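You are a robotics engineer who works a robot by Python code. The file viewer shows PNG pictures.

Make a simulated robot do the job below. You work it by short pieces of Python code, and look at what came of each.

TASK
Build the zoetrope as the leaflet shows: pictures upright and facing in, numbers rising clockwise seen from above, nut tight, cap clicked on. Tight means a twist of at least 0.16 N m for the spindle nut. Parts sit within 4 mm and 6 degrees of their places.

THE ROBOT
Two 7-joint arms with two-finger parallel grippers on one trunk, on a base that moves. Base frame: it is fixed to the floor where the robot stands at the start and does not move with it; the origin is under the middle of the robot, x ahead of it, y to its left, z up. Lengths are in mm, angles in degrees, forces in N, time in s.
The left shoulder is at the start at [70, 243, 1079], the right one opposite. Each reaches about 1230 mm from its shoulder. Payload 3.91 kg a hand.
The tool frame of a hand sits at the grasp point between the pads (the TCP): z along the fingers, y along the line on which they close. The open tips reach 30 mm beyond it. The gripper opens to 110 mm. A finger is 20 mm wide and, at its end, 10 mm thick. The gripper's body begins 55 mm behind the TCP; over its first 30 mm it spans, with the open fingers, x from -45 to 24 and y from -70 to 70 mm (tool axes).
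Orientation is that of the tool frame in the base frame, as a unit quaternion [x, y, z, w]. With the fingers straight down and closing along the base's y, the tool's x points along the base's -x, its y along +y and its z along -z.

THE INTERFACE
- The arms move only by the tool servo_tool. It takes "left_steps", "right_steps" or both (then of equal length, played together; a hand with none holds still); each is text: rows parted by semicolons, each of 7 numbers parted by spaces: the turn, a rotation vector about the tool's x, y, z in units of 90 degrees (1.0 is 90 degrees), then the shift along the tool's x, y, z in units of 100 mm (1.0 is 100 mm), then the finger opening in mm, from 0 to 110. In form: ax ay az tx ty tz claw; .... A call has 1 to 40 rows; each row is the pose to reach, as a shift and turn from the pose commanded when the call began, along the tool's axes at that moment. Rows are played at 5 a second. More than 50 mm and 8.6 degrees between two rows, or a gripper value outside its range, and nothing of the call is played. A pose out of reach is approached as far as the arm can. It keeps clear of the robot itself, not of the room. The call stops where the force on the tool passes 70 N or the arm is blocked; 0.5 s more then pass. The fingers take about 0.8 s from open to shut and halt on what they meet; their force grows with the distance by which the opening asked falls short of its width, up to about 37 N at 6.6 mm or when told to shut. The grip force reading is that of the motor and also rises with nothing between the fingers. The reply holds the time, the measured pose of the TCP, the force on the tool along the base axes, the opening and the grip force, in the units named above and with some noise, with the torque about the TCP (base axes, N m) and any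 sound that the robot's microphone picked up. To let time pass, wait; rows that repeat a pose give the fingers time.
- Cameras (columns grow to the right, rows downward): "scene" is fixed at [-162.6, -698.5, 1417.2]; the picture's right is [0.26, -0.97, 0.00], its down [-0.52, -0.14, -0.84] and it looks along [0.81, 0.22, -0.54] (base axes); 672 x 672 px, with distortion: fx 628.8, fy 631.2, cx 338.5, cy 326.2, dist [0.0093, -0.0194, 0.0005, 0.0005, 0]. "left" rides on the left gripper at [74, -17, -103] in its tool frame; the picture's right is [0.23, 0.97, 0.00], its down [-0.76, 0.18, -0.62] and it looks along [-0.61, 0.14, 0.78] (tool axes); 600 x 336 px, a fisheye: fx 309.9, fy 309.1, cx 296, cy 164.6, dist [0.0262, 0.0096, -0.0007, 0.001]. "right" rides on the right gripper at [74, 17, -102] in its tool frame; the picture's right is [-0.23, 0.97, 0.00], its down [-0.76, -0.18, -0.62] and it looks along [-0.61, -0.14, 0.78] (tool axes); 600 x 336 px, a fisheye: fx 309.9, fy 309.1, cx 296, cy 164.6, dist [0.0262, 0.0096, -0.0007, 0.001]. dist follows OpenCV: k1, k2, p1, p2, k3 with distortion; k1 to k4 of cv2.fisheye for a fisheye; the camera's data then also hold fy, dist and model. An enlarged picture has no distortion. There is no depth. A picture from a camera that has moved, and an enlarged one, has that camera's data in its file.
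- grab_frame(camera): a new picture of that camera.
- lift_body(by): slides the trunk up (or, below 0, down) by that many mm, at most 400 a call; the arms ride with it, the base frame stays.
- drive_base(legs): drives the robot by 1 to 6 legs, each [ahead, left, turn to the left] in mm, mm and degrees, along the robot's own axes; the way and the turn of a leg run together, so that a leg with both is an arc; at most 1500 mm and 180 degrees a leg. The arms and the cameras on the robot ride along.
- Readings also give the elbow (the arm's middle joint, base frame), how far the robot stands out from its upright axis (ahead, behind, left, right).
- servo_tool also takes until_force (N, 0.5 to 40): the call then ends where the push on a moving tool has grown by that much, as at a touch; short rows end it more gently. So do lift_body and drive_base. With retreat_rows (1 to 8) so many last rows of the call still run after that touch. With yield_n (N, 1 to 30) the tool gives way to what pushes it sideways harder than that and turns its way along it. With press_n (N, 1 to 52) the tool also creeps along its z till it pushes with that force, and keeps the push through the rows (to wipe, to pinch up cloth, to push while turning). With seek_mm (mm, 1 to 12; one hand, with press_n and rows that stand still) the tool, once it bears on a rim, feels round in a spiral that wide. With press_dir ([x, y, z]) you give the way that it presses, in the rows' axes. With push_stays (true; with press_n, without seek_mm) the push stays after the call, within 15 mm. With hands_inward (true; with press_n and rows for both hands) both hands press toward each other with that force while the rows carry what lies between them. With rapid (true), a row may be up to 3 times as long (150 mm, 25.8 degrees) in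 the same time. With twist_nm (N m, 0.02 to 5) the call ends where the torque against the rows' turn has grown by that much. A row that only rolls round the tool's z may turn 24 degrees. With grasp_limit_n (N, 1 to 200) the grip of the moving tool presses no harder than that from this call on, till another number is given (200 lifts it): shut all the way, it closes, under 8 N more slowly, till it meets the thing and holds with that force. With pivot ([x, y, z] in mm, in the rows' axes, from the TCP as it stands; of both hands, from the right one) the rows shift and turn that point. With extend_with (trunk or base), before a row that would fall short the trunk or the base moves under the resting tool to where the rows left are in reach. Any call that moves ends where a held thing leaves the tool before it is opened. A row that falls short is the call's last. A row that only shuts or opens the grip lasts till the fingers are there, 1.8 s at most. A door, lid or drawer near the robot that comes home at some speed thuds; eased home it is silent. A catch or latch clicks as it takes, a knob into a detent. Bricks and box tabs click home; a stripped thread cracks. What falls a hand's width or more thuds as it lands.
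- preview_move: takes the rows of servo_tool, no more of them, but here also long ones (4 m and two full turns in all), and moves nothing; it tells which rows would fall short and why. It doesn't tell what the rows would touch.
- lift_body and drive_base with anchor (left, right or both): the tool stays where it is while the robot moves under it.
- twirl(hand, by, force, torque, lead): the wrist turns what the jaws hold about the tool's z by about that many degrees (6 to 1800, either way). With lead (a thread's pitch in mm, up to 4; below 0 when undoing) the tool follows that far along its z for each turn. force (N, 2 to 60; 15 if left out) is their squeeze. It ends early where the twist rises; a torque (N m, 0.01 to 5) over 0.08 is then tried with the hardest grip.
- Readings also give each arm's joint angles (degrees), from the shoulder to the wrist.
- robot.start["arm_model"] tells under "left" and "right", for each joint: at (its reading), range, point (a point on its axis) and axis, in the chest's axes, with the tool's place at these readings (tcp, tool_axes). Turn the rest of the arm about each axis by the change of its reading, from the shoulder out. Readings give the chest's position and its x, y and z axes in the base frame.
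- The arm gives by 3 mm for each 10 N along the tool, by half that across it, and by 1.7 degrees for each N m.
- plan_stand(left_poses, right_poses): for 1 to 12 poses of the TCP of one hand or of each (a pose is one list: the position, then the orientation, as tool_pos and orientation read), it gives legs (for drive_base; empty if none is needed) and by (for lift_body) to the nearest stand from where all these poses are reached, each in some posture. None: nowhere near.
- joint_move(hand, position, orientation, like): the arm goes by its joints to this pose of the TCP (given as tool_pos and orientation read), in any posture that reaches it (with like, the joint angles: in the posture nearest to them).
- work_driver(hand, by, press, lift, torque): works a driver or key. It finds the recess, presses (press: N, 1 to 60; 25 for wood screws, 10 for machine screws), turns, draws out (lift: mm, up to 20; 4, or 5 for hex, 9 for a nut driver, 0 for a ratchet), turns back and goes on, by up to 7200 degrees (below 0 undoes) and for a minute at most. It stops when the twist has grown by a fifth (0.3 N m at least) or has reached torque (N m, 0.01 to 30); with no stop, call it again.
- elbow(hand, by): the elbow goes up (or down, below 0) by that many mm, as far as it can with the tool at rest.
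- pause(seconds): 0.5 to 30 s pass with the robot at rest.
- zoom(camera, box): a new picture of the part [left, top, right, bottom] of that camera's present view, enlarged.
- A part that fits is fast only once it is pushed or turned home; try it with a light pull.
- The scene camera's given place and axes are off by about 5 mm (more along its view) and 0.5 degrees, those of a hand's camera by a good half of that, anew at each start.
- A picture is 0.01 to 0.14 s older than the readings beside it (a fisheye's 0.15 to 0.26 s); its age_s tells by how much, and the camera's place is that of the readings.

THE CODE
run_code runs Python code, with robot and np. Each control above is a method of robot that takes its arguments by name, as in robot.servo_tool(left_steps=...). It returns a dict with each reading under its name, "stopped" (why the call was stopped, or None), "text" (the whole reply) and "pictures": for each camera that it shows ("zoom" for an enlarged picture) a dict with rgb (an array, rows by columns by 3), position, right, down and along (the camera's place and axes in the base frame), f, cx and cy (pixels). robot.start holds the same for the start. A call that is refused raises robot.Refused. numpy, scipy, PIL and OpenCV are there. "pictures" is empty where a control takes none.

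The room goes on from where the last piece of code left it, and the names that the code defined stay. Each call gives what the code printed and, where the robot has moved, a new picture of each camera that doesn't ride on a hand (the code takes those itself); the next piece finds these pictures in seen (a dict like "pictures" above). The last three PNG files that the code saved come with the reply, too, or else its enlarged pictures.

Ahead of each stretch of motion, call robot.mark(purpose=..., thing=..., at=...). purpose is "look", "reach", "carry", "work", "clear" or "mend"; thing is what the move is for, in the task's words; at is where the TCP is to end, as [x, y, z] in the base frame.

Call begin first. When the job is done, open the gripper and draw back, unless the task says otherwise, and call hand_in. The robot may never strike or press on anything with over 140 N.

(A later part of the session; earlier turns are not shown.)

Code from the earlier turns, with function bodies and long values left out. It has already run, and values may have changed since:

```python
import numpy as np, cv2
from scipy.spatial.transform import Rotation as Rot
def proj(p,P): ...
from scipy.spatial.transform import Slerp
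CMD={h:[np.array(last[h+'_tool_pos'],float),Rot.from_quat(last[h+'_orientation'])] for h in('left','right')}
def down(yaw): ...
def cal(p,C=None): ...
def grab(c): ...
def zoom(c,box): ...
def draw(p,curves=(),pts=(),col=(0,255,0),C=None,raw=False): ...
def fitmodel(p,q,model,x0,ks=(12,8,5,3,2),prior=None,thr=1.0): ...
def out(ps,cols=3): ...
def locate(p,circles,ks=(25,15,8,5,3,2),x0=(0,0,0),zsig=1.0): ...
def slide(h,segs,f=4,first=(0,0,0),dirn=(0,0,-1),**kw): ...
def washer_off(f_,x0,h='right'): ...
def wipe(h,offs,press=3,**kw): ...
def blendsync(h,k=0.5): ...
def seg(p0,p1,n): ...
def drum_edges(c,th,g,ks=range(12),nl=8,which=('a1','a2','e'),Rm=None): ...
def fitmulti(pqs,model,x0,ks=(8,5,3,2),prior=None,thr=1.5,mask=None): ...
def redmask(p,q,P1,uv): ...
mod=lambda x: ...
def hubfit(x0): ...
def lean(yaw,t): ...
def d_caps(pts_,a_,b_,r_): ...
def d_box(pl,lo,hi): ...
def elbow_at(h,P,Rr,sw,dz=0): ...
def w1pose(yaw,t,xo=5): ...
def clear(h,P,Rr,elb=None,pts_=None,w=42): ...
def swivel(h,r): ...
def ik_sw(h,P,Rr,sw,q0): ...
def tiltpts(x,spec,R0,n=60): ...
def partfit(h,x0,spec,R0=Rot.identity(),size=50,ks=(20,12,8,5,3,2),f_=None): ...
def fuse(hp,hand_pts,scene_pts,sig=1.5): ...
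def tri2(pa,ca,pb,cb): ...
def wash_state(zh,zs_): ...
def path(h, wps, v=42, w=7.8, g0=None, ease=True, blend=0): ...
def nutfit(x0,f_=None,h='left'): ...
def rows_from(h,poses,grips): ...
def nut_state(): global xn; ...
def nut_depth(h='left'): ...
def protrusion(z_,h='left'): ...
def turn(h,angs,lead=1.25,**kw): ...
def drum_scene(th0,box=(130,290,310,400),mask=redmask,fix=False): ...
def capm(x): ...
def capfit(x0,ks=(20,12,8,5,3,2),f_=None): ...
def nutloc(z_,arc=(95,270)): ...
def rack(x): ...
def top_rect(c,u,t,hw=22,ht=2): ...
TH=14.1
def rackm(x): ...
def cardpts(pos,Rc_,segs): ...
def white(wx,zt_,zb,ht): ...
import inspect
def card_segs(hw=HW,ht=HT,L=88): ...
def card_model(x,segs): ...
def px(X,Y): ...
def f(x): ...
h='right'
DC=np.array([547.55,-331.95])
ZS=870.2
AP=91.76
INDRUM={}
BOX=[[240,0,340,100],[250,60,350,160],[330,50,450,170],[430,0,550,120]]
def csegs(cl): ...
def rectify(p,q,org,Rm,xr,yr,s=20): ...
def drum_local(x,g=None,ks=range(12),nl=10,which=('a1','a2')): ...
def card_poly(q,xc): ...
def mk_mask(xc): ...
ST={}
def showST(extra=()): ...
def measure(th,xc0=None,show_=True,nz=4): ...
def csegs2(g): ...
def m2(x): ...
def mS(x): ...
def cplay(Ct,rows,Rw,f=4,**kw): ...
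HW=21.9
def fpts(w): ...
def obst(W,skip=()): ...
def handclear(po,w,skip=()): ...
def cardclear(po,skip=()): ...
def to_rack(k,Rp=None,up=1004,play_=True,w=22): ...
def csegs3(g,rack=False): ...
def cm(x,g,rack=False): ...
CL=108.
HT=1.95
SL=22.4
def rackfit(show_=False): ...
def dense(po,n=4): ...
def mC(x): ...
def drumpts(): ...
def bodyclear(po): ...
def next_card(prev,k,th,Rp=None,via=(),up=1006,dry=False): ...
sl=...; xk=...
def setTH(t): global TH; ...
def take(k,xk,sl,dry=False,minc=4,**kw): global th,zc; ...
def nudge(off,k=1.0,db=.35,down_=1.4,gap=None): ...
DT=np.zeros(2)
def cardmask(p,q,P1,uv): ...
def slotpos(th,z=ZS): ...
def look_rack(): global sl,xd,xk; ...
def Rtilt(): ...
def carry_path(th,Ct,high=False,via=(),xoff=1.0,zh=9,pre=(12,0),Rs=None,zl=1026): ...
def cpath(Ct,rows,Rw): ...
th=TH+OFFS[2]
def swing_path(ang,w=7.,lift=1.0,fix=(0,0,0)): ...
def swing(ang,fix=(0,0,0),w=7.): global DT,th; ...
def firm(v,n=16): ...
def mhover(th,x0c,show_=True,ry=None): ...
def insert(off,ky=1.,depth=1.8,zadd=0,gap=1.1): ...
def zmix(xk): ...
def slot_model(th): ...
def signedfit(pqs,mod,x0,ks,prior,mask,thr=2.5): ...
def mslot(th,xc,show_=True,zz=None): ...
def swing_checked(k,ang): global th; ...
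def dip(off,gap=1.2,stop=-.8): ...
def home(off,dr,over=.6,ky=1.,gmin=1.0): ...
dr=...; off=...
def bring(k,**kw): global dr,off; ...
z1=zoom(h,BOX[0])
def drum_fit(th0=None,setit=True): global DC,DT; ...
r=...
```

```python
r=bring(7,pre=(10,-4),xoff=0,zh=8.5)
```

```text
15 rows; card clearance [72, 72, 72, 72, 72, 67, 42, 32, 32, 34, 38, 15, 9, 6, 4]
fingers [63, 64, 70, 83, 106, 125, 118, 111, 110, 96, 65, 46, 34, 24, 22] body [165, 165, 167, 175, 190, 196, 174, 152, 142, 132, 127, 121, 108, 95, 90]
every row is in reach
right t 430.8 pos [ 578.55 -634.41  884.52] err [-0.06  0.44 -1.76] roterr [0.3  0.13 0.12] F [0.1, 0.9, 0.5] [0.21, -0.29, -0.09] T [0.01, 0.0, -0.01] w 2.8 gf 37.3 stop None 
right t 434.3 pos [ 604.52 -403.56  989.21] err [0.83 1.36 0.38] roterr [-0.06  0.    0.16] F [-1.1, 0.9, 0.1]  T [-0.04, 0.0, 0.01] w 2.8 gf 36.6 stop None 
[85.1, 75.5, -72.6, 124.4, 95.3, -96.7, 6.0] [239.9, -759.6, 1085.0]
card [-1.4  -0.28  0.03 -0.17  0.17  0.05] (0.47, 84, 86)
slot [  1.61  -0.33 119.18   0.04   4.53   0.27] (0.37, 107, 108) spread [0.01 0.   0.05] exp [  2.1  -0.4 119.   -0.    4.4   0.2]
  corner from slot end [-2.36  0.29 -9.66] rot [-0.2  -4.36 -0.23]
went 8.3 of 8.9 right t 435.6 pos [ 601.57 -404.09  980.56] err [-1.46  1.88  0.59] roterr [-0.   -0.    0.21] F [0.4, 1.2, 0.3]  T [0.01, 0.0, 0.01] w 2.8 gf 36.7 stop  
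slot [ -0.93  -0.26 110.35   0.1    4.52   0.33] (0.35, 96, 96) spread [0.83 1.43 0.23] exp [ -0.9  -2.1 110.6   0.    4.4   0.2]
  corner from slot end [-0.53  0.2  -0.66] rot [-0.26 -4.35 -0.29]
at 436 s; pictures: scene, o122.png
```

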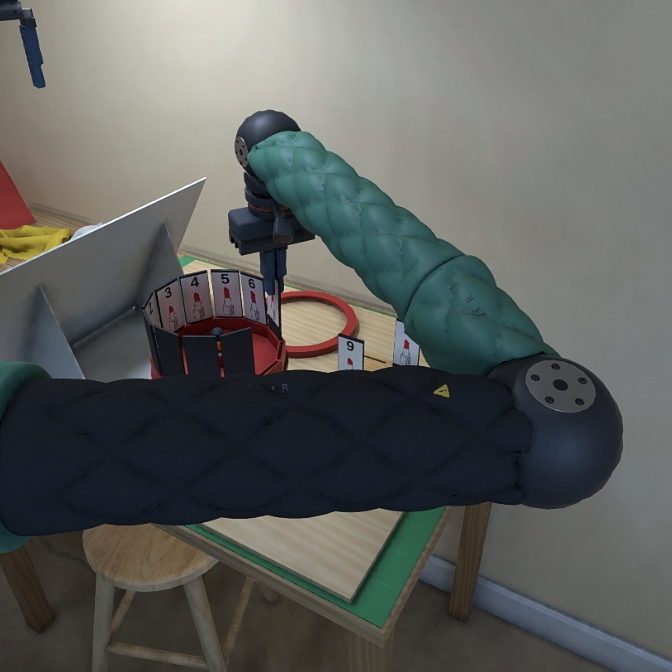

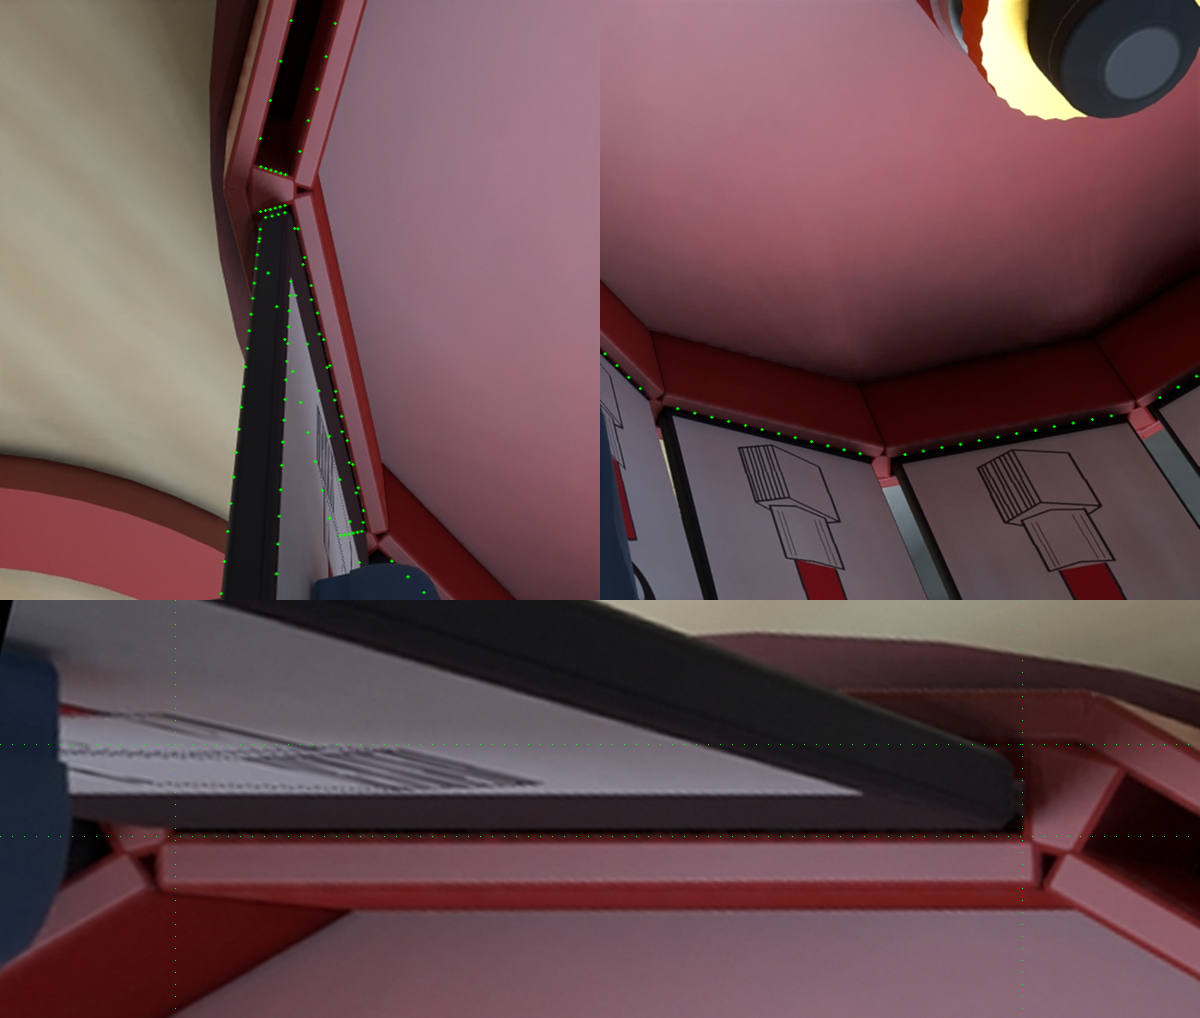

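```python
r=home(off+[.15,-.05,0],dr); z1=zoom(h,BOX[0]); out([z1],1)
```

```text
went 27.5 of 29.3 right t 439.9 pos [ 608.5  -401.09  952.85] err [-0.63 -0.3   0.39] roterr [ 0.35 -0.11 -0.16] F [1.2, 0.0, 1.0]  T [-0.01, 0.02, -0.04] w 2.8 gf 36.9 stop stopped in row 18 (right hand): the forc 
depth 26.8
at 440 s; pictures: scene, o123.png
```

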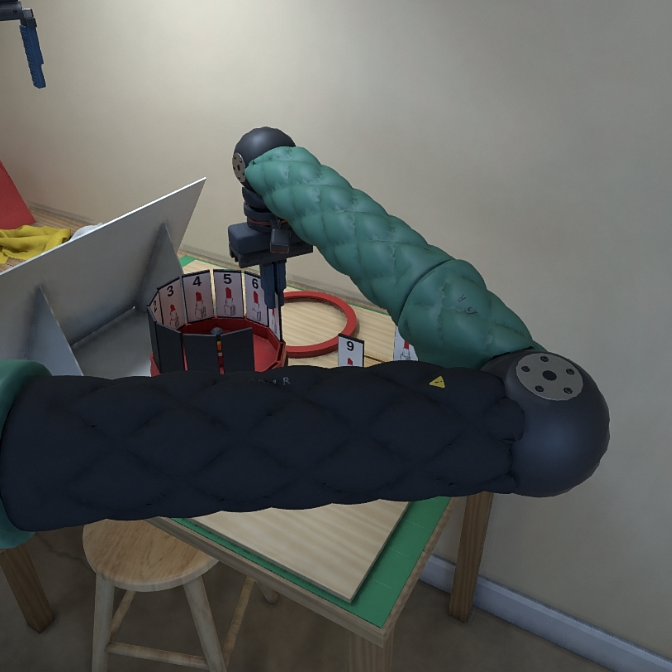

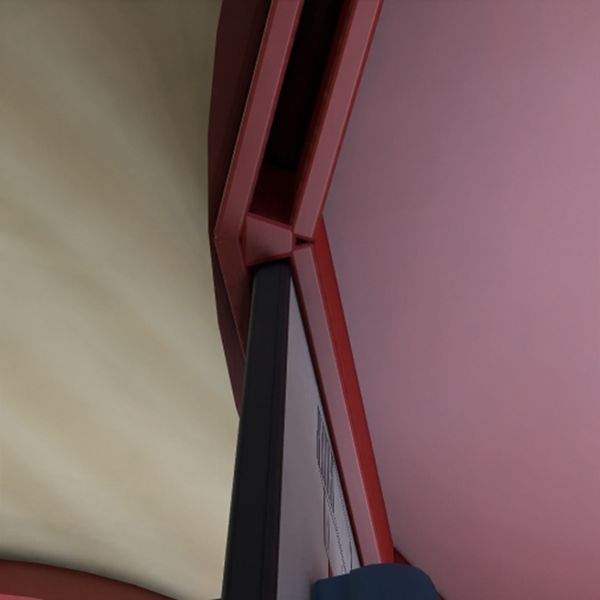

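```python
r=next_card(7,8,th,up=1010)
if r: look_rack()
```

```text
12 rows; fingers [7, 7, 7, 14, 16, 49, 48, 33, 17, 7, 7, 7] body [58, 78, 99, 100, 88, 78, 94, 123, 129, 126, 125, 125]
every row is in reach
right t 443.3 pos [ 670.18 -600.51  885.33] err [-0.41 -1.36 -0.95] roterr [ 0.19 -0.26  0.1 ] F [-0.6, -0.4, 0.6]  T [-0.01, 0.0, 0.01] w 22.0 gf 0.0 stop None 
[76.5, 80.4, -75.2, 105.2, 88.0, -91.6, -50.9] [195.3, -769.5, 1066.0]
rack card [-1.96 -2.85  0.5  -1.71 -0.07  0.11] (0.33, 86, 86) z0 -0.2 at slot [-2.09  0.07 98.46]
drum [ 547.32 -332.08  252.47   -0.01   -0.03   -0.04] (0.23, 103, 105)
at 443 s; pictures: scene, o124.png
```

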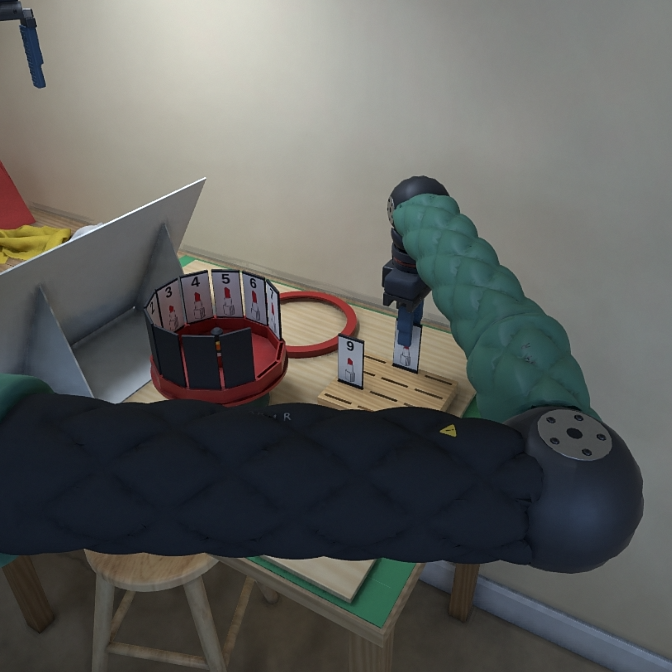

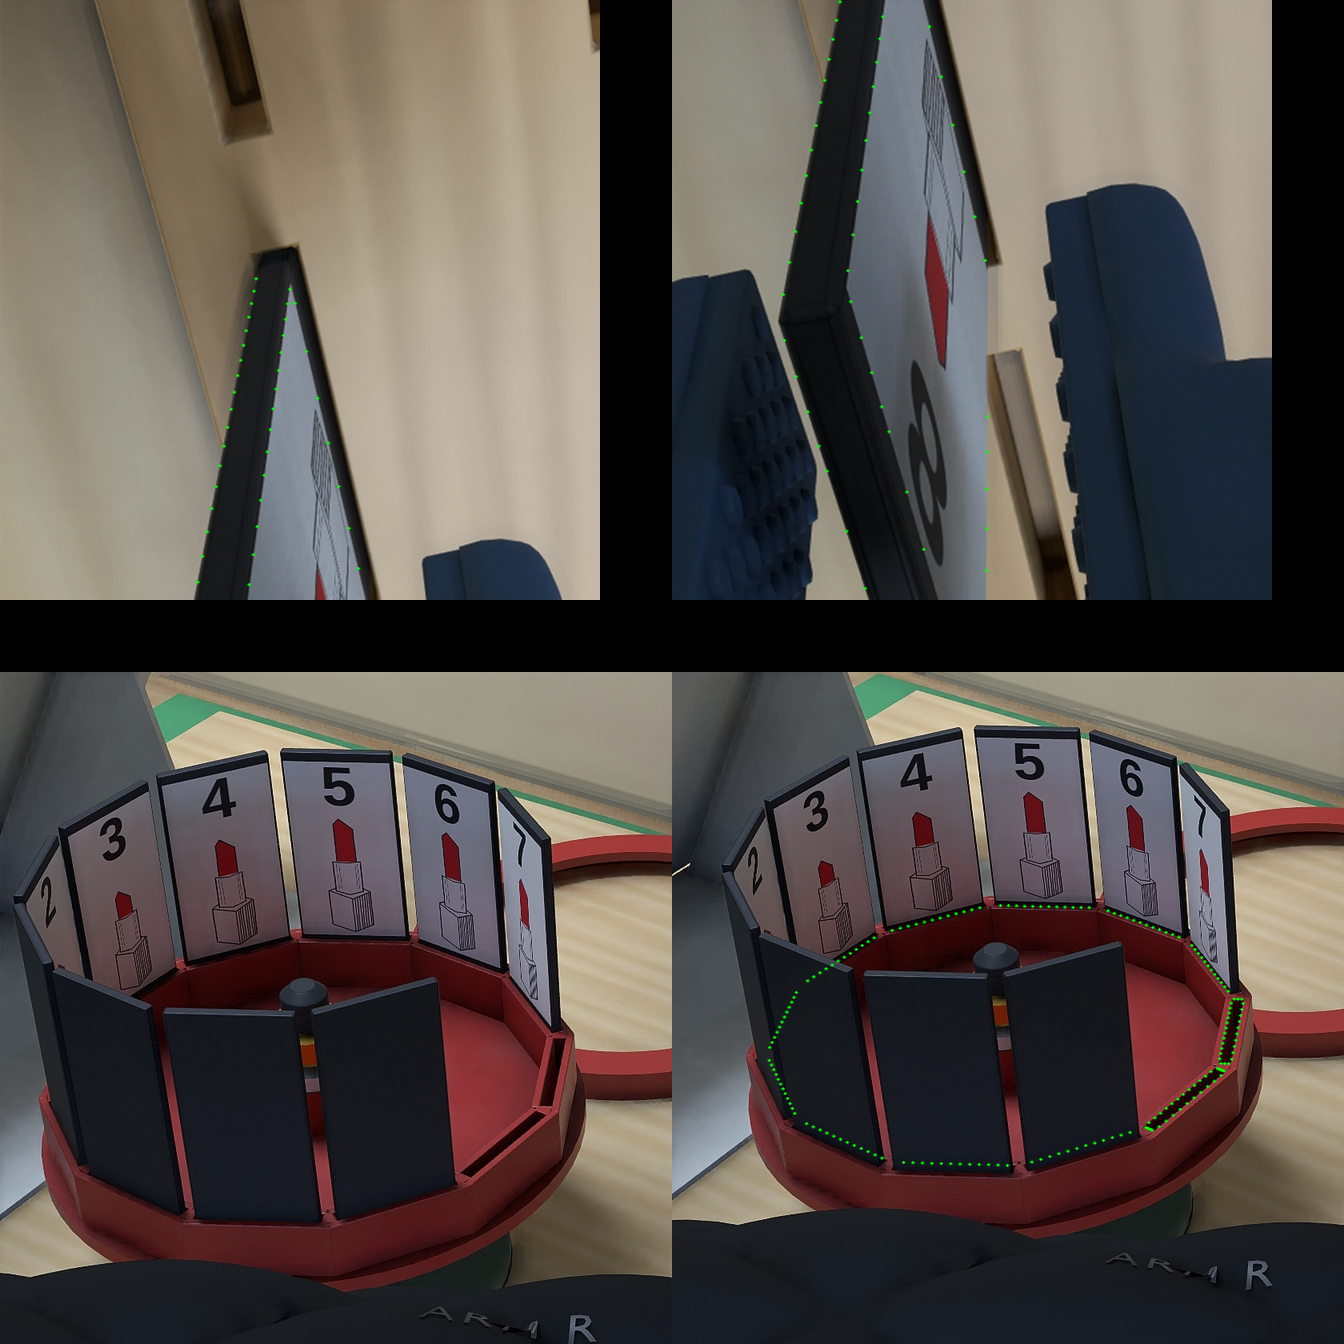

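```python
r=bring(8,pre=(9,-8),xoff=0.3,zh=8)
```

```text
17 rows; card clearance [76, 76, 76, 76, 76, 74, 61, 42, 31, 31, 32, 36, 21, 16, 12, 8, 6]
fingers [63, 64, 70, 84, 108, 123, 118, 112, 108, 87, 68, 55, 51, 46, 35, 26, 24] body [125, 125, 128, 139, 158, 162, 154, 140, 131, 127, 127, 125, 125, 118, 105, 94, 89]
every row is in reach
right t 443.9 pos [ 670.69 -600.31  885.3 ] err [ 0.1  -1.15 -0.98] roterr [ 0.19 -0.05  0.11] F [-0.2, 0.4, -0.8] [0.09, 0.18, -0.06] T [0.02, 0.0, 0.0] w 3.2 gf 37.0 stop None 
right t 447.8 pos [ 556.37 -422.91  989.97] err [-0.21  1.07  2.48] roterr [0.09 0.11 0.04] F [0.0, -0.2, 0.3]  T [0.01, 0.0, -0.02] w 3.2 gf 36.8 stop None 
[82.2, 81.2, -69.5, 130.1, 94.5, -96.9, 36.3] [186.3, -773.1, 1085.9]
card [-2.15 -0.14 -0.43 -0.13  0.25  0.08] (0.37, 82, 84)
slot [ -3.44  -0.54 118.58   0.07   4.37   0.24] (0.39, 119, 119) spread [3.55 0.51 1.51] exp [ -1.7  -1.3 120.2   0.1   4.3   0. ]
  corner from slot end [ 2.03  0.55 -9.27] rot [-0.19 -4.12 -0.16]
went 8.4 of 8.5 right t 449.0 pos [ 559.31 -423.71  979.71] err [-0.54  0.11  0.69] roterr [0.04 0.08 0.1 ] F [0.2, 0.1, 0.2]  T [-0.02, -0.02, -0.03] w 3.2 gf 37.0 stop  
slot [  0.62  -0.31 111.25   0.14   4.39   0.26] (0.31, 103, 104) spread [0.01 0.02 0.07] exp [  0.3   0.2 109.8   0.1   4.3   0.1]
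  corner from slot end [-2.58  0.34 -2.27] rot [-0.26 -4.14 -0.18]
at 449 s; pictures: scene, o125.png
```

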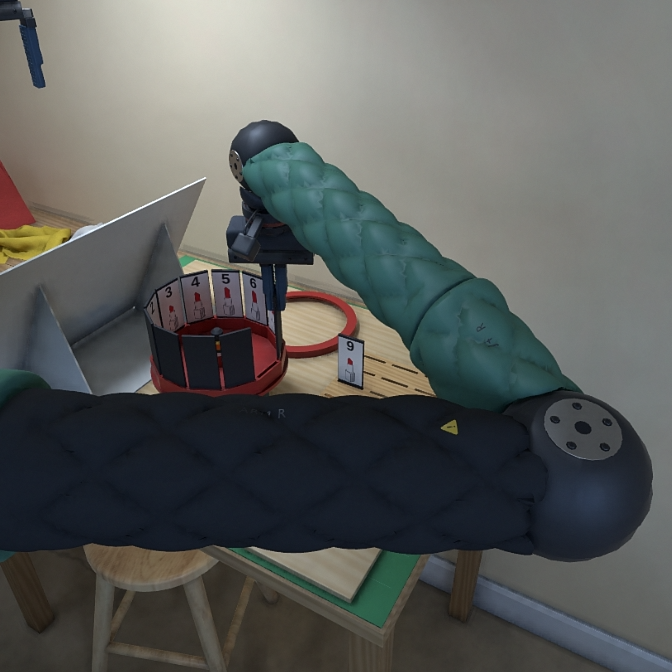

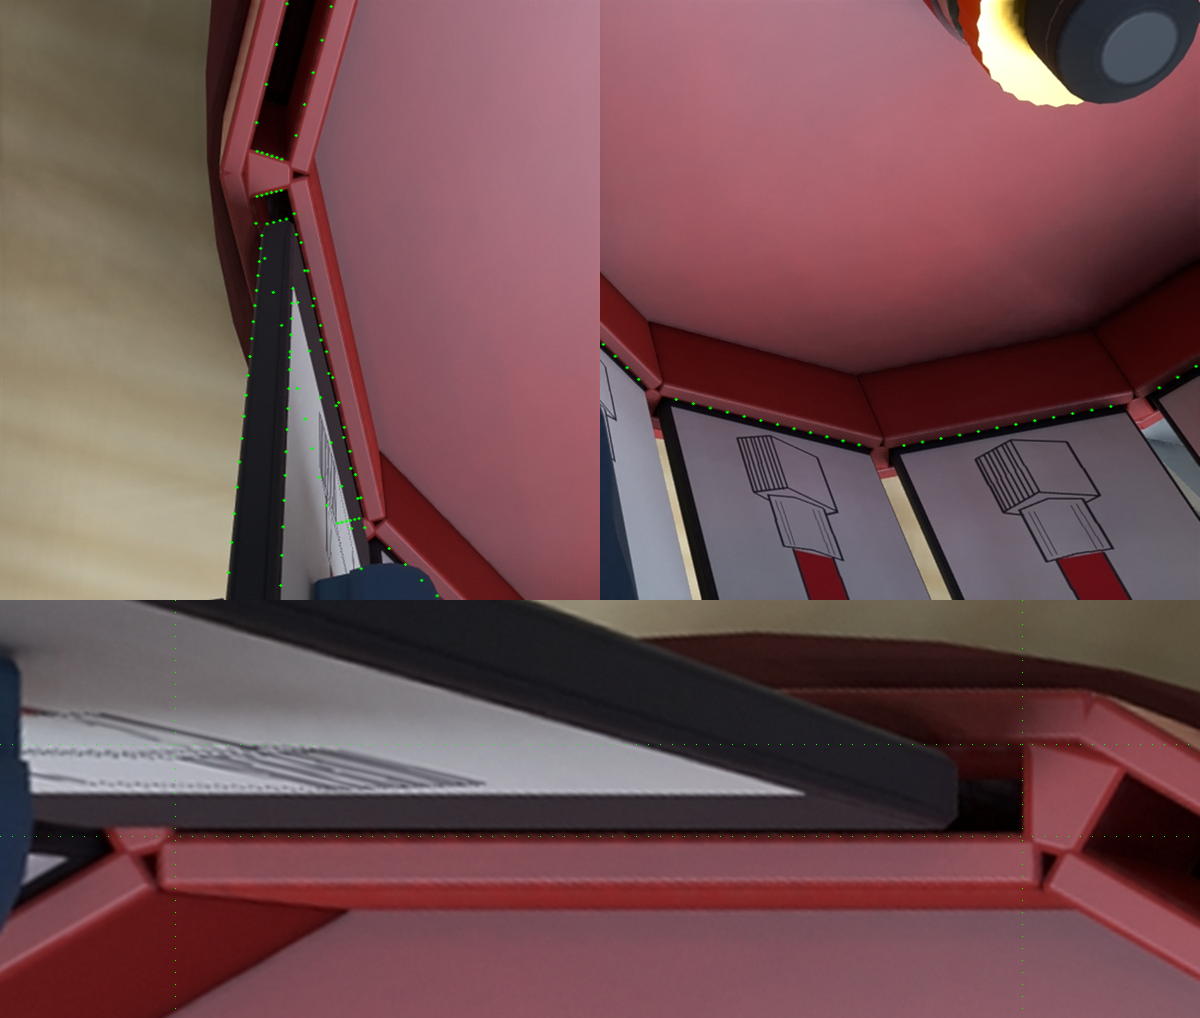

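```python
def home(off,dr,over=.6,ky=1.,gmin=1.0,gmax=1.5):
    gap=-off[0]; t=dr[1]; d0=off[2]; a=gap+over; b=gap-.2; dy=-off[1]*ky; yw=np.degrees(over/AP)*.5-dr[2]*.7
    win=-np.radians(t)*2*HW; ds=min(2.0,win*.6); rows=[]; z_=0; dx=0
    if d0<ds-.5:
        dx=gap-np.clip(gap,gmin,gmax); z_=ds-d0
        rows+=[(dx,dy,max(0,-d0-1.5),0,yw*.5)] if max(abs(dy),abs(dx))>.3 else []
        z1=rows[0][2] if rows else 0; n_=int(np.ceil((z_-z1)/1.4)); rows+=[(dx,dy,z1+(z_-z1)*(i+1)/n_,0,yw*.7) for i in range(n_)]
    elif d0>win-.6: z_=win-.9-d0
    rows+=[(dx+(a-dx)*.55,dy*(1 if rows else .5),z_,0,yw*.85),(a,dy,z_+.2,0,yw)]; z_+=.2
    while d0+z_<win+1.2: z_+=1.2; rows.append((a,dy,z_,0,yw))
    for dd,k in((7.5,.25),(10.5,.55),(14,.85),(17.5,1)):
        rows.append((a+(b-a)*min(1,k*1.3),dy,dd-d0,t*k,yw))
    rows+=[(b,dy,dd-d0,t,yw) for dd in np.arange(19.6,29,1.3)]
    r=cplay(ST['Ct'],rows,ST['Rw'],f=4); print('depth %.1f'%(d0+r['went'])); r['depth']=d0+r['went']; return r
r=home(off+[-.1,0,.2],dr); z1=zoom(h,BOX[0]); out([z1],1)
```

```text
went 25.6 of 31.9 right t 453.2 pos [ 565.28 -423.49  953.98] err [ 0.13 -0.35  0.56] roterr [ 0.11 -0.12 -0.15] F [-0.6, 0.0, 0.5]  T [-0.06, 0.01, 0.03] w 3.2 gf 37.1 stop stopped in row 19 (right hand): the forc 
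depth 23.5
at 453 s; pictures: scene, o126.png
```

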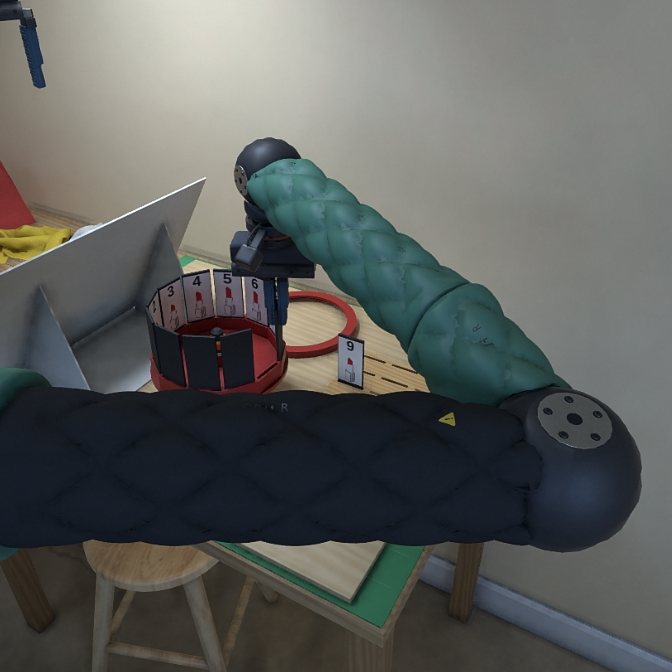

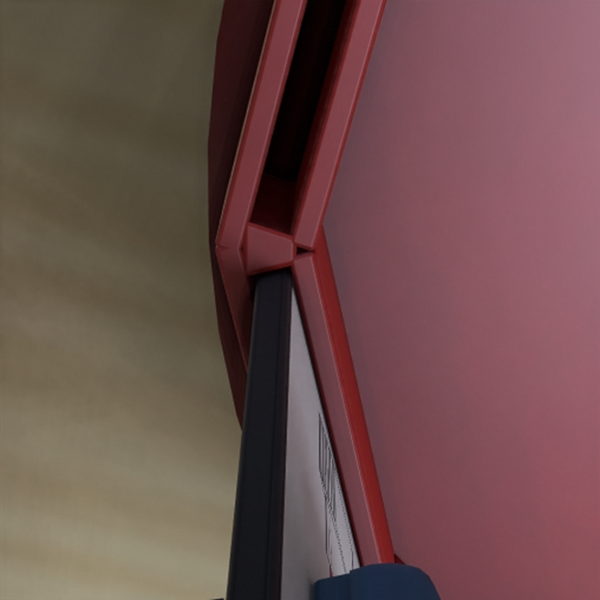

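```python
r=next_card(8,9,th,up=1014)
if r: look_rack()
```

```text
16 rows; fingers [7, 7, 7, 17, 17, 11, 11, 21, 33, 43, 41, 31, 16, 7, 7, 7] body [59, 78, 99, 108, 102, 94, 86, 79, 71, 63, 58, 56, 45, 37, 36, 36]
every row is in reach
right t 457.8 pos [ 607.92 -522.52  885.41] err [-0.1   0.36 -0.87] roterr [ 0.38  0.15 -0.14] F [-0.4, -0.2, 0.0]  T [0.01, -0.01, 0.05] w 21.9 gf 0.1 stop None 
[74.5, 82.8, -74.1, 118.0, 88.5, -91.2, -40.2] [171.5, -773.9, 1066.2]
rack card [-0.33 -0.11 -0.79  0.29  0.03 -0.25] (0.29, 88, 88) z0 -0.1 at slot [-0.28 -0.6  97.21]
drum [ 547.42 -332.02  252.     -0.     -0.01   -0.03] (0.23, 73, 73)
at 458 s; pictures: scene, o127.png
```

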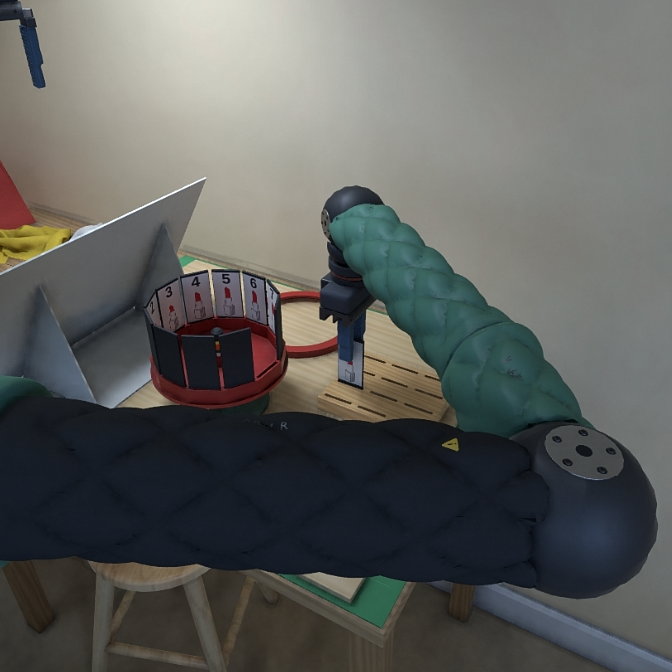

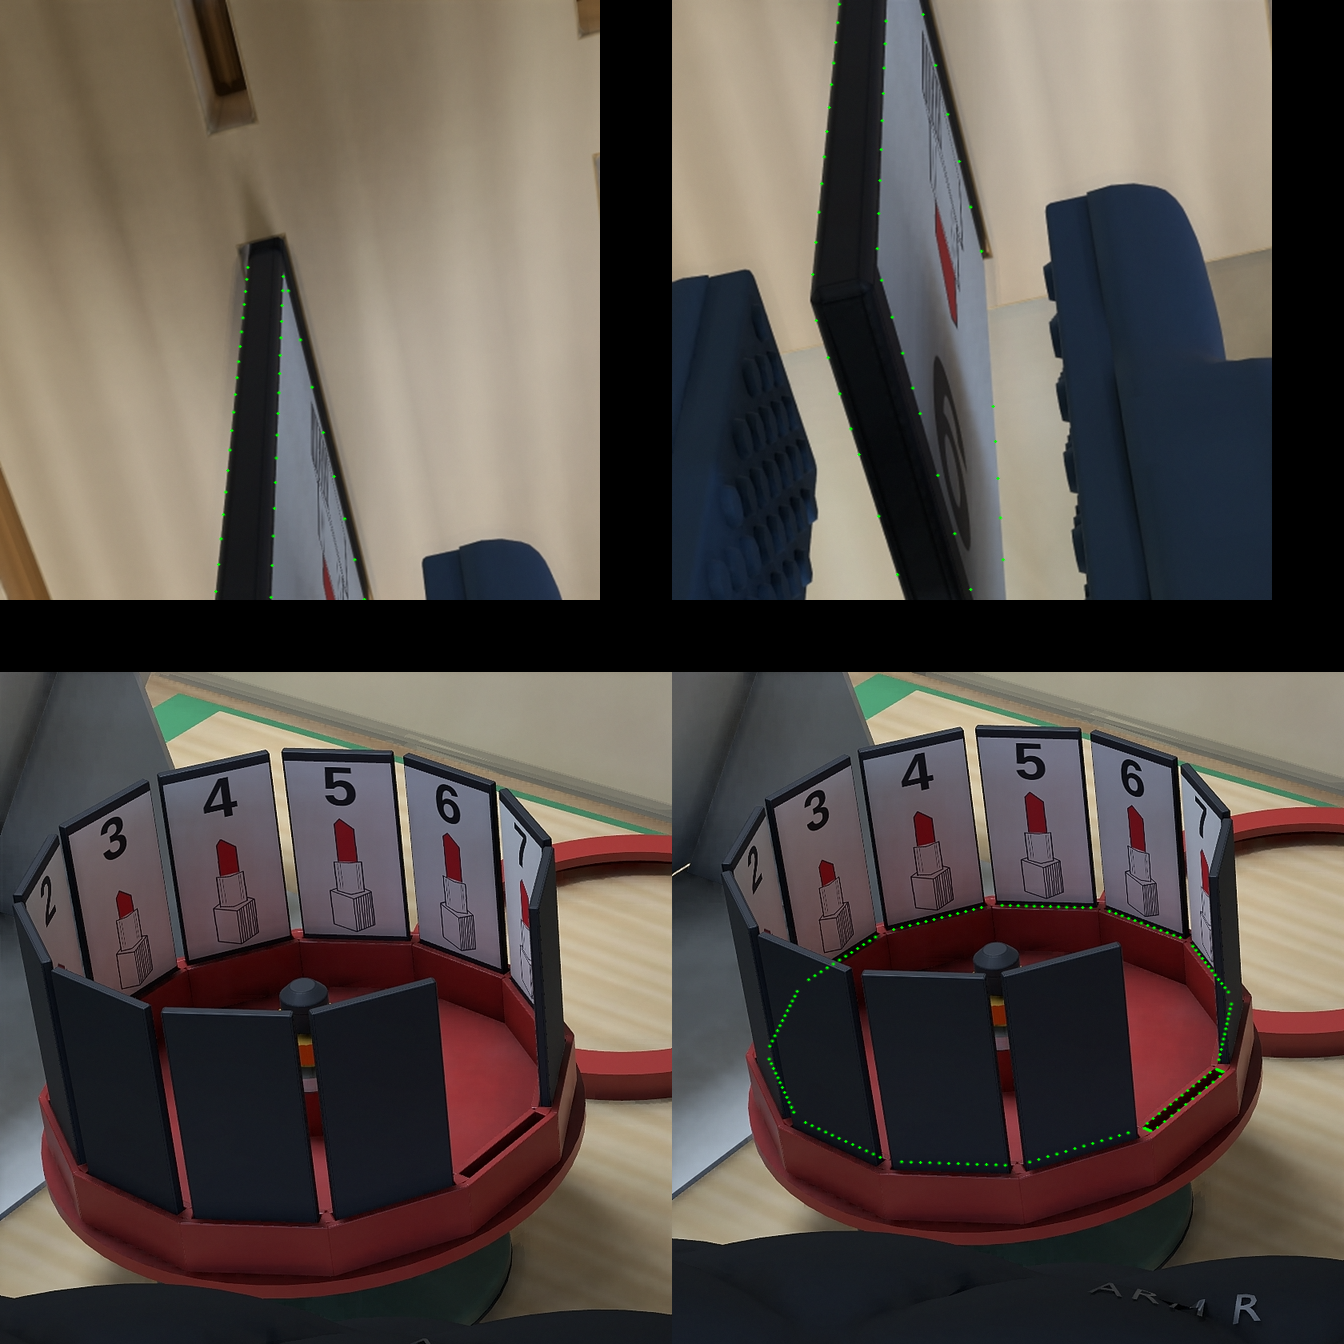

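```python
_carry_path=carry_path
def carry_path(th,Ct,**kw):
    P0,R0=CMD[h]; Rw=Rtilt()*down(th+90); Rs=Rtilt()*lean(th+90,1.7)
    Ph=slotpos(th)+Rw.apply([SL-1.2,-12,-7])-Rs.apply(Ct)
    Rm=Slerp([0,1],Rot.concatenate([R0,Rs]))
    wps=[(P0+[0,0,24],R0,0,13),(P0+[-22,6,88],Rm(.27),0,32),(Ph+Rw.apply([-3,-34,-12]),Rm(.97),0,36),(Ph,Rs,0,11)]
    po,gs=path(h,wps,blend=0.7,w=8.3); print(len(po),'rows; card clearance',[min(cardclear(d)) for d in dense(po)])
    print('foot over drum',[ (round(float(np.min(np.linalg.norm((P+Rr.apply([[HW,0,108],[0,0,108],[-HW,0,108]]))[:,:2]-DC,axis=1)))),round(P[2]-108)) for P,Rr in po]); return po,gs,Ph
r=take(9,zmix(xk),sl,dry=True)
```

```text
18 rows; card clearance [84, 84, 83, 82, 80, 77, 72, 66, 60, 54, 49, 44, 42, 39, 31, 21, 13, 10]
foot over drum [(182, 782), (182, 794), (181, 810), (179, 830), (177, 850), (174, 865), (168, 870), (162, 873), (157, 876), (152, 878), (148, 881), (144, 884), (141, 887), (135, 888), (126, 885), (116, 882), (107, 879), (104, 877)]
fingers [87, 87, 85, 81, 76, 71, 64, 57, 51, 46, 40, 37, 36, 36, 29, 21, 16, 14] body [36, 36, 37, 44, 60, 73, 77, 80, 82, 85, 88, 90, 93, 94, 92, 88, 85, 84]
every row is in reach
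not played
at 458 s; pictures: scene
```

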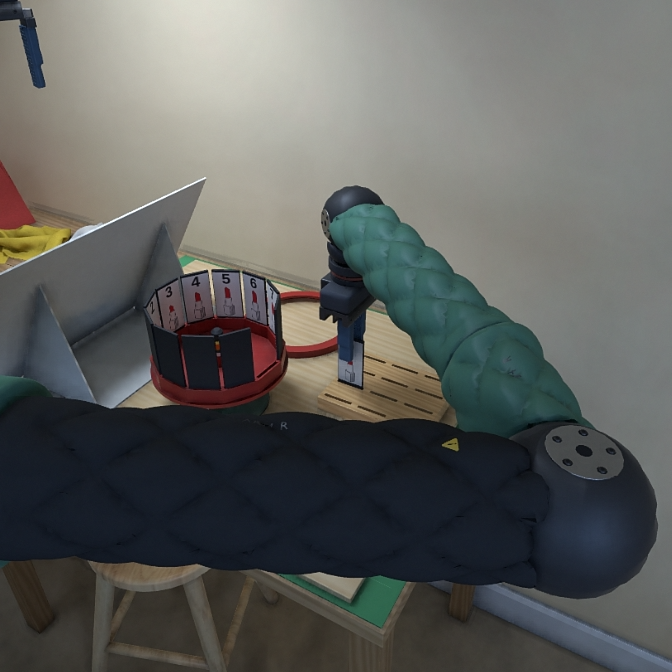

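```python
exec(inspect.getsource(carry_path).replace("(P0+[0,0,24],R0,0,13)","(P0+[0,0,31],R0,0,14)"))
r=take(9,zmix(xk),sl)
if r:
    off,dr=mhover(th,ST['x0c']); zs=zoom('scene',[215,300,305,390]); f1=grab(h); out([zs,f1],2)
```

```text
18 rows; card clearance [84, 84, 84, 82, 80, 78, 73, 67, 61, 55, 50, 45, 42, 40, 31, 22, 13, 10]
foot over drum [(182, 783), (182, 796), (181, 811), (180, 828), (178, 847), (175, 863), (170, 869), (164, 872), (158, 875), (153, 878), (148, 881), (144, 884), (141, 887), (136, 888), (127, 886), (117, 882), (107, 879), (104, 877)]
fingers [87, 87, 86, 82, 77, 73, 66, 59, 52, 47, 41, 37, 36, 36, 30, 21, 16, 14] body [36, 36, 39, 45, 58, 71, 76, 79, 82, 85, 87, 90, 93, 94, 92, 88, 85, 84]
every row is in reach
right t 458.3 pos [ 607.34 -523.56  885.74] err [-0.69 -0.69 -0.53] roterr [0.29 0.06 0.24] F [1.7, -0.5, 0.1] [0.07, 0.06, 0.13] T [-0.03, -0.01, -0.08] w 3.2 gf 36.6 stop None 
right t 462.2 pos [ 514.14 -430.18  985.22] err [ 1.44 -0.35 -0.24] roterr [0.05 0.19 0.31] F [-0.5, -0.1, 0.4]  T [0.02, -0.02, -0.05] w 3.2 gf 37.1 stop None 
[77.0, 84.4, -64.5, 133.9, 96.1, -99.2, 67.3] [155.0, -775.1, 1089.9]
card [-0.95 -0.13 -1.03 -0.09  0.19  0.04] (0.27, 87, 87)
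slot [ -1.79  15.19 119.47  -0.55   0.23  -0.07] (0.48, 96, 113) spread [7.48 4.75 4.89] exp [  1.7  11.9 115.   -0.    1.5   0.3]
  corner from slot end [  0.76 -14.98 -12.62] rot [ 0.46 -0.04  0.11]
at 462 s; pictures: scene, o128.png, o129.png
```

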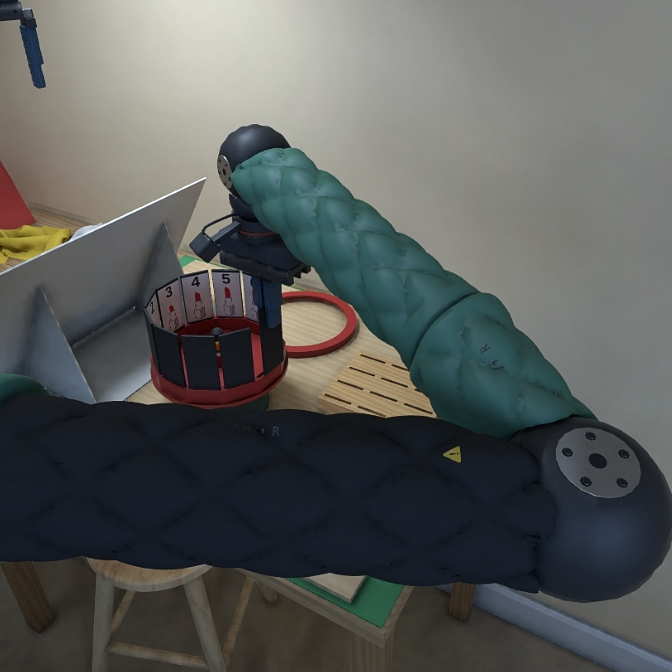

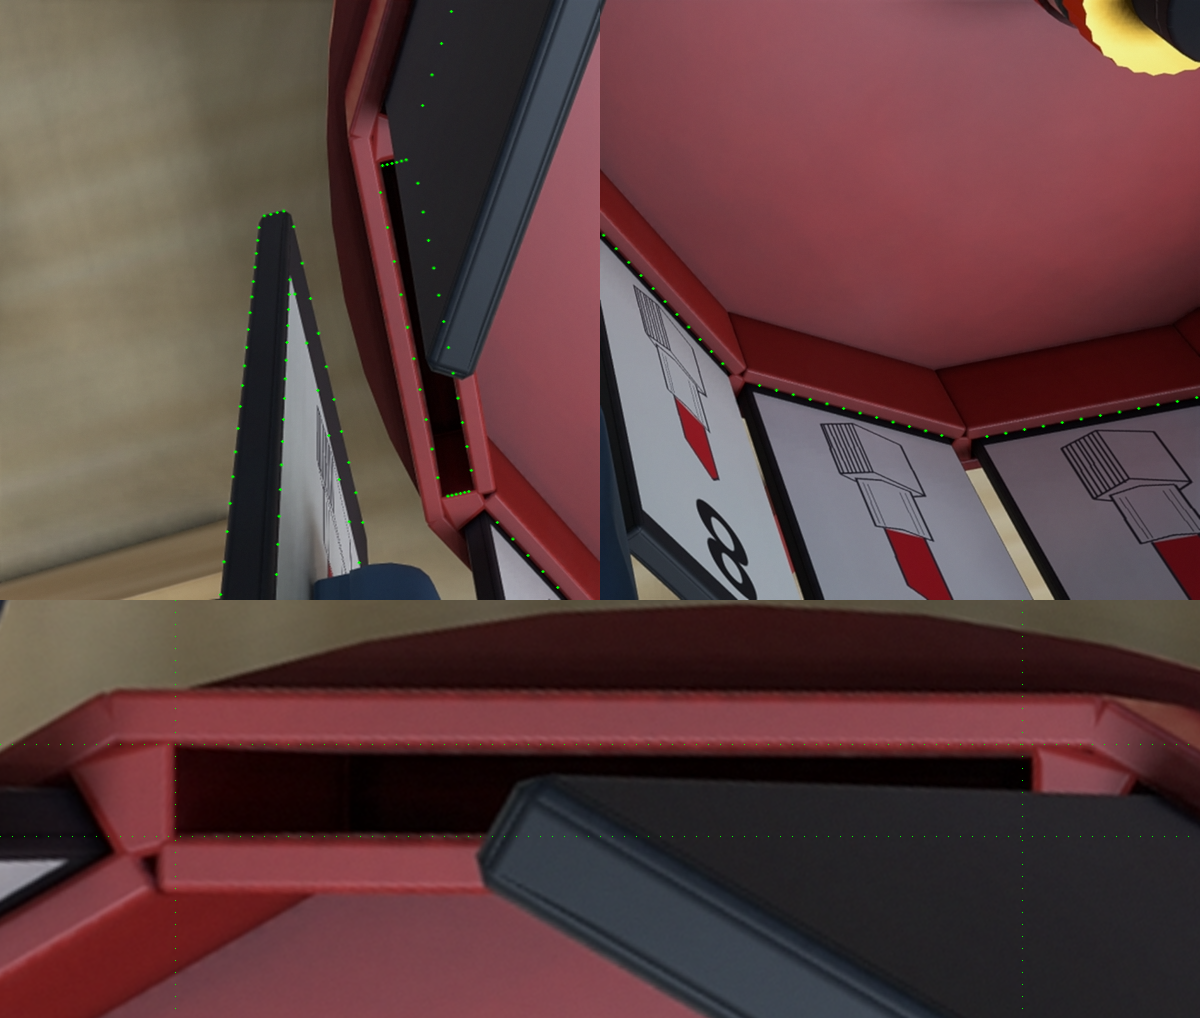

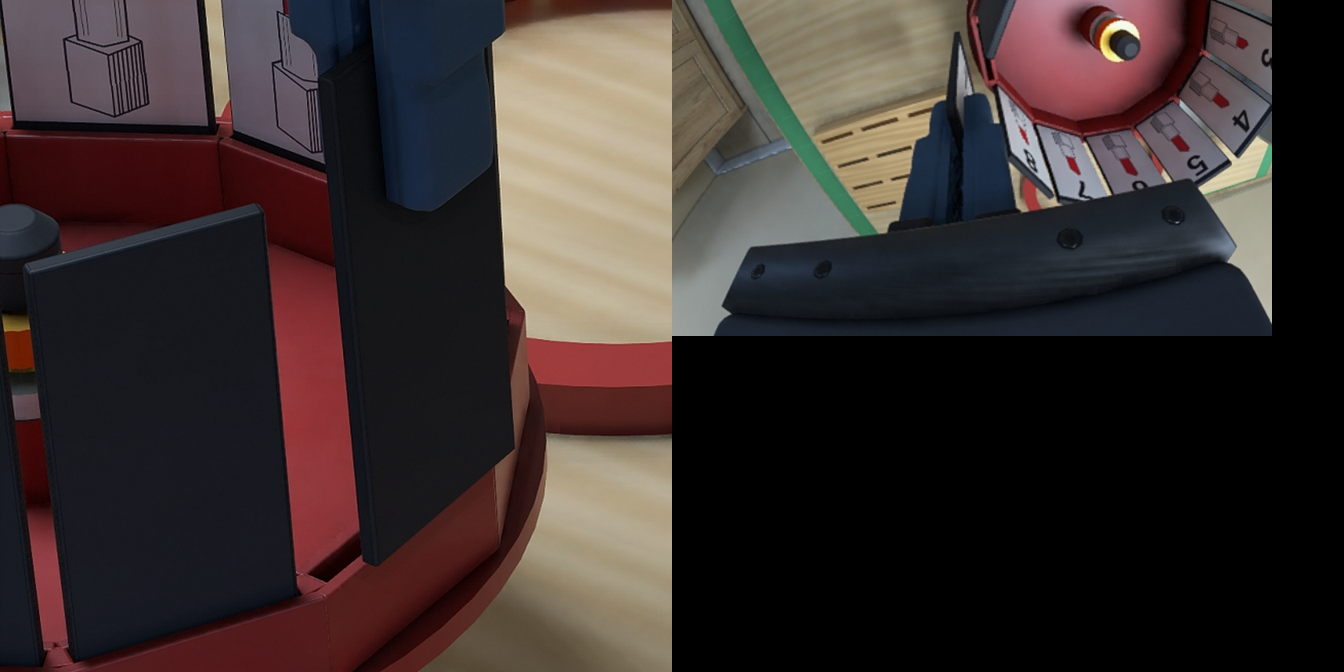

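```python
src=inspect.getsource(mslot).replace("def mslot(th,xc,show_=True,zz=None):","def mslot(th,xc,show_=True,zz=None,sr=.5,sz=1.2,dy0=0,z0=None):").replace("; best=[]","; best=[]; x0[1]+=dy0; x0[2]=x0[2] if z0 is None else z0").replace("x0[3:5])/.5","x0[3:5])/sr").replace("x0[2])/1.2","x0[2])/sz").replace("[0,1.5,0],[0,-1.5,0],[1.5,0,0],[-1.5,0,0]","[0,1.5,0],[0,-1.5,0],[1.5,0,0],[-1.5,0,0],[-3,0,0]")
exec(src)
def scene_card(off,dr,th,zs,col=(0,255,0)):
    Rw=Rtilt()*down(th+90); Rc=Rw*Rot.from_rotvec(dr,degrees=True); Cw=slotpos(th)+Rw.apply(np.array(off)+[SL,0,0]); pos=Cw-Rc.apply([HW,0,CL])
    segs=[((HW,HT-.5,3),(HW,HT-.5,CL-3),20),((-HW+.5,-HT,60),(-HW+.5,-HT,CL-3),10),((-HW+2,-HT,CL-.5),(HW-2,-HT,CL-.5),10),((HW,-1.3,CL-.5),(HW,1.3,CL-.5),3),((12,HT-.5,0),(HW-1,HT-.5,0),4)]
    return pos,Rc,segs
off,dr=mslot(th,ST['xc'],sr=.15,sz=1.0,dy0=3,z0=116)
pos,Rc,segs=scene_card(off,dr,th,zs)
qs=cal(zs); vd=(pos+[0,0,-60]-qs['position']); vd/=np.linalg.norm(vd)
x,q_=fitmodel(zs,qs,lambda x:cardpts(pos+x[:3],Rc,segs),[0,0,0],ks=(16,10,6,4,3),prior=lambda y:firm(np.array(y[:3])@vd/.05)); Rw=Rtilt()*down(th+90)
print('scene shift in slot axes',Rw.inv().apply(x).round(2),q_,'ray',Rw.inv().apply(vd).round(2))
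out([draw(zs,[cardpts(pos,Rc,segs)[0]]),draw(zs,[cardpts(pos+x,Rc,segs)[0]])],2)
```

```text
slot [ -1.42  15.55 118.35   0.03   0.88   0.47] (0.52, 86, 113) spread [0.03 0.03 0.05] exp [  1.7  14.9 116.   -0.    1.5   0.3]
  corner from slot end [  0.36 -15.68 -11.1 ] rot [-0.11 -0.7  -0.43]
scene shift in slot axes [1.56 0.98 0.85] (0.54, 35, 47) ray [-0.64  0.53  0.56]
at 462 s; pictures: o130.png, o131.png
```

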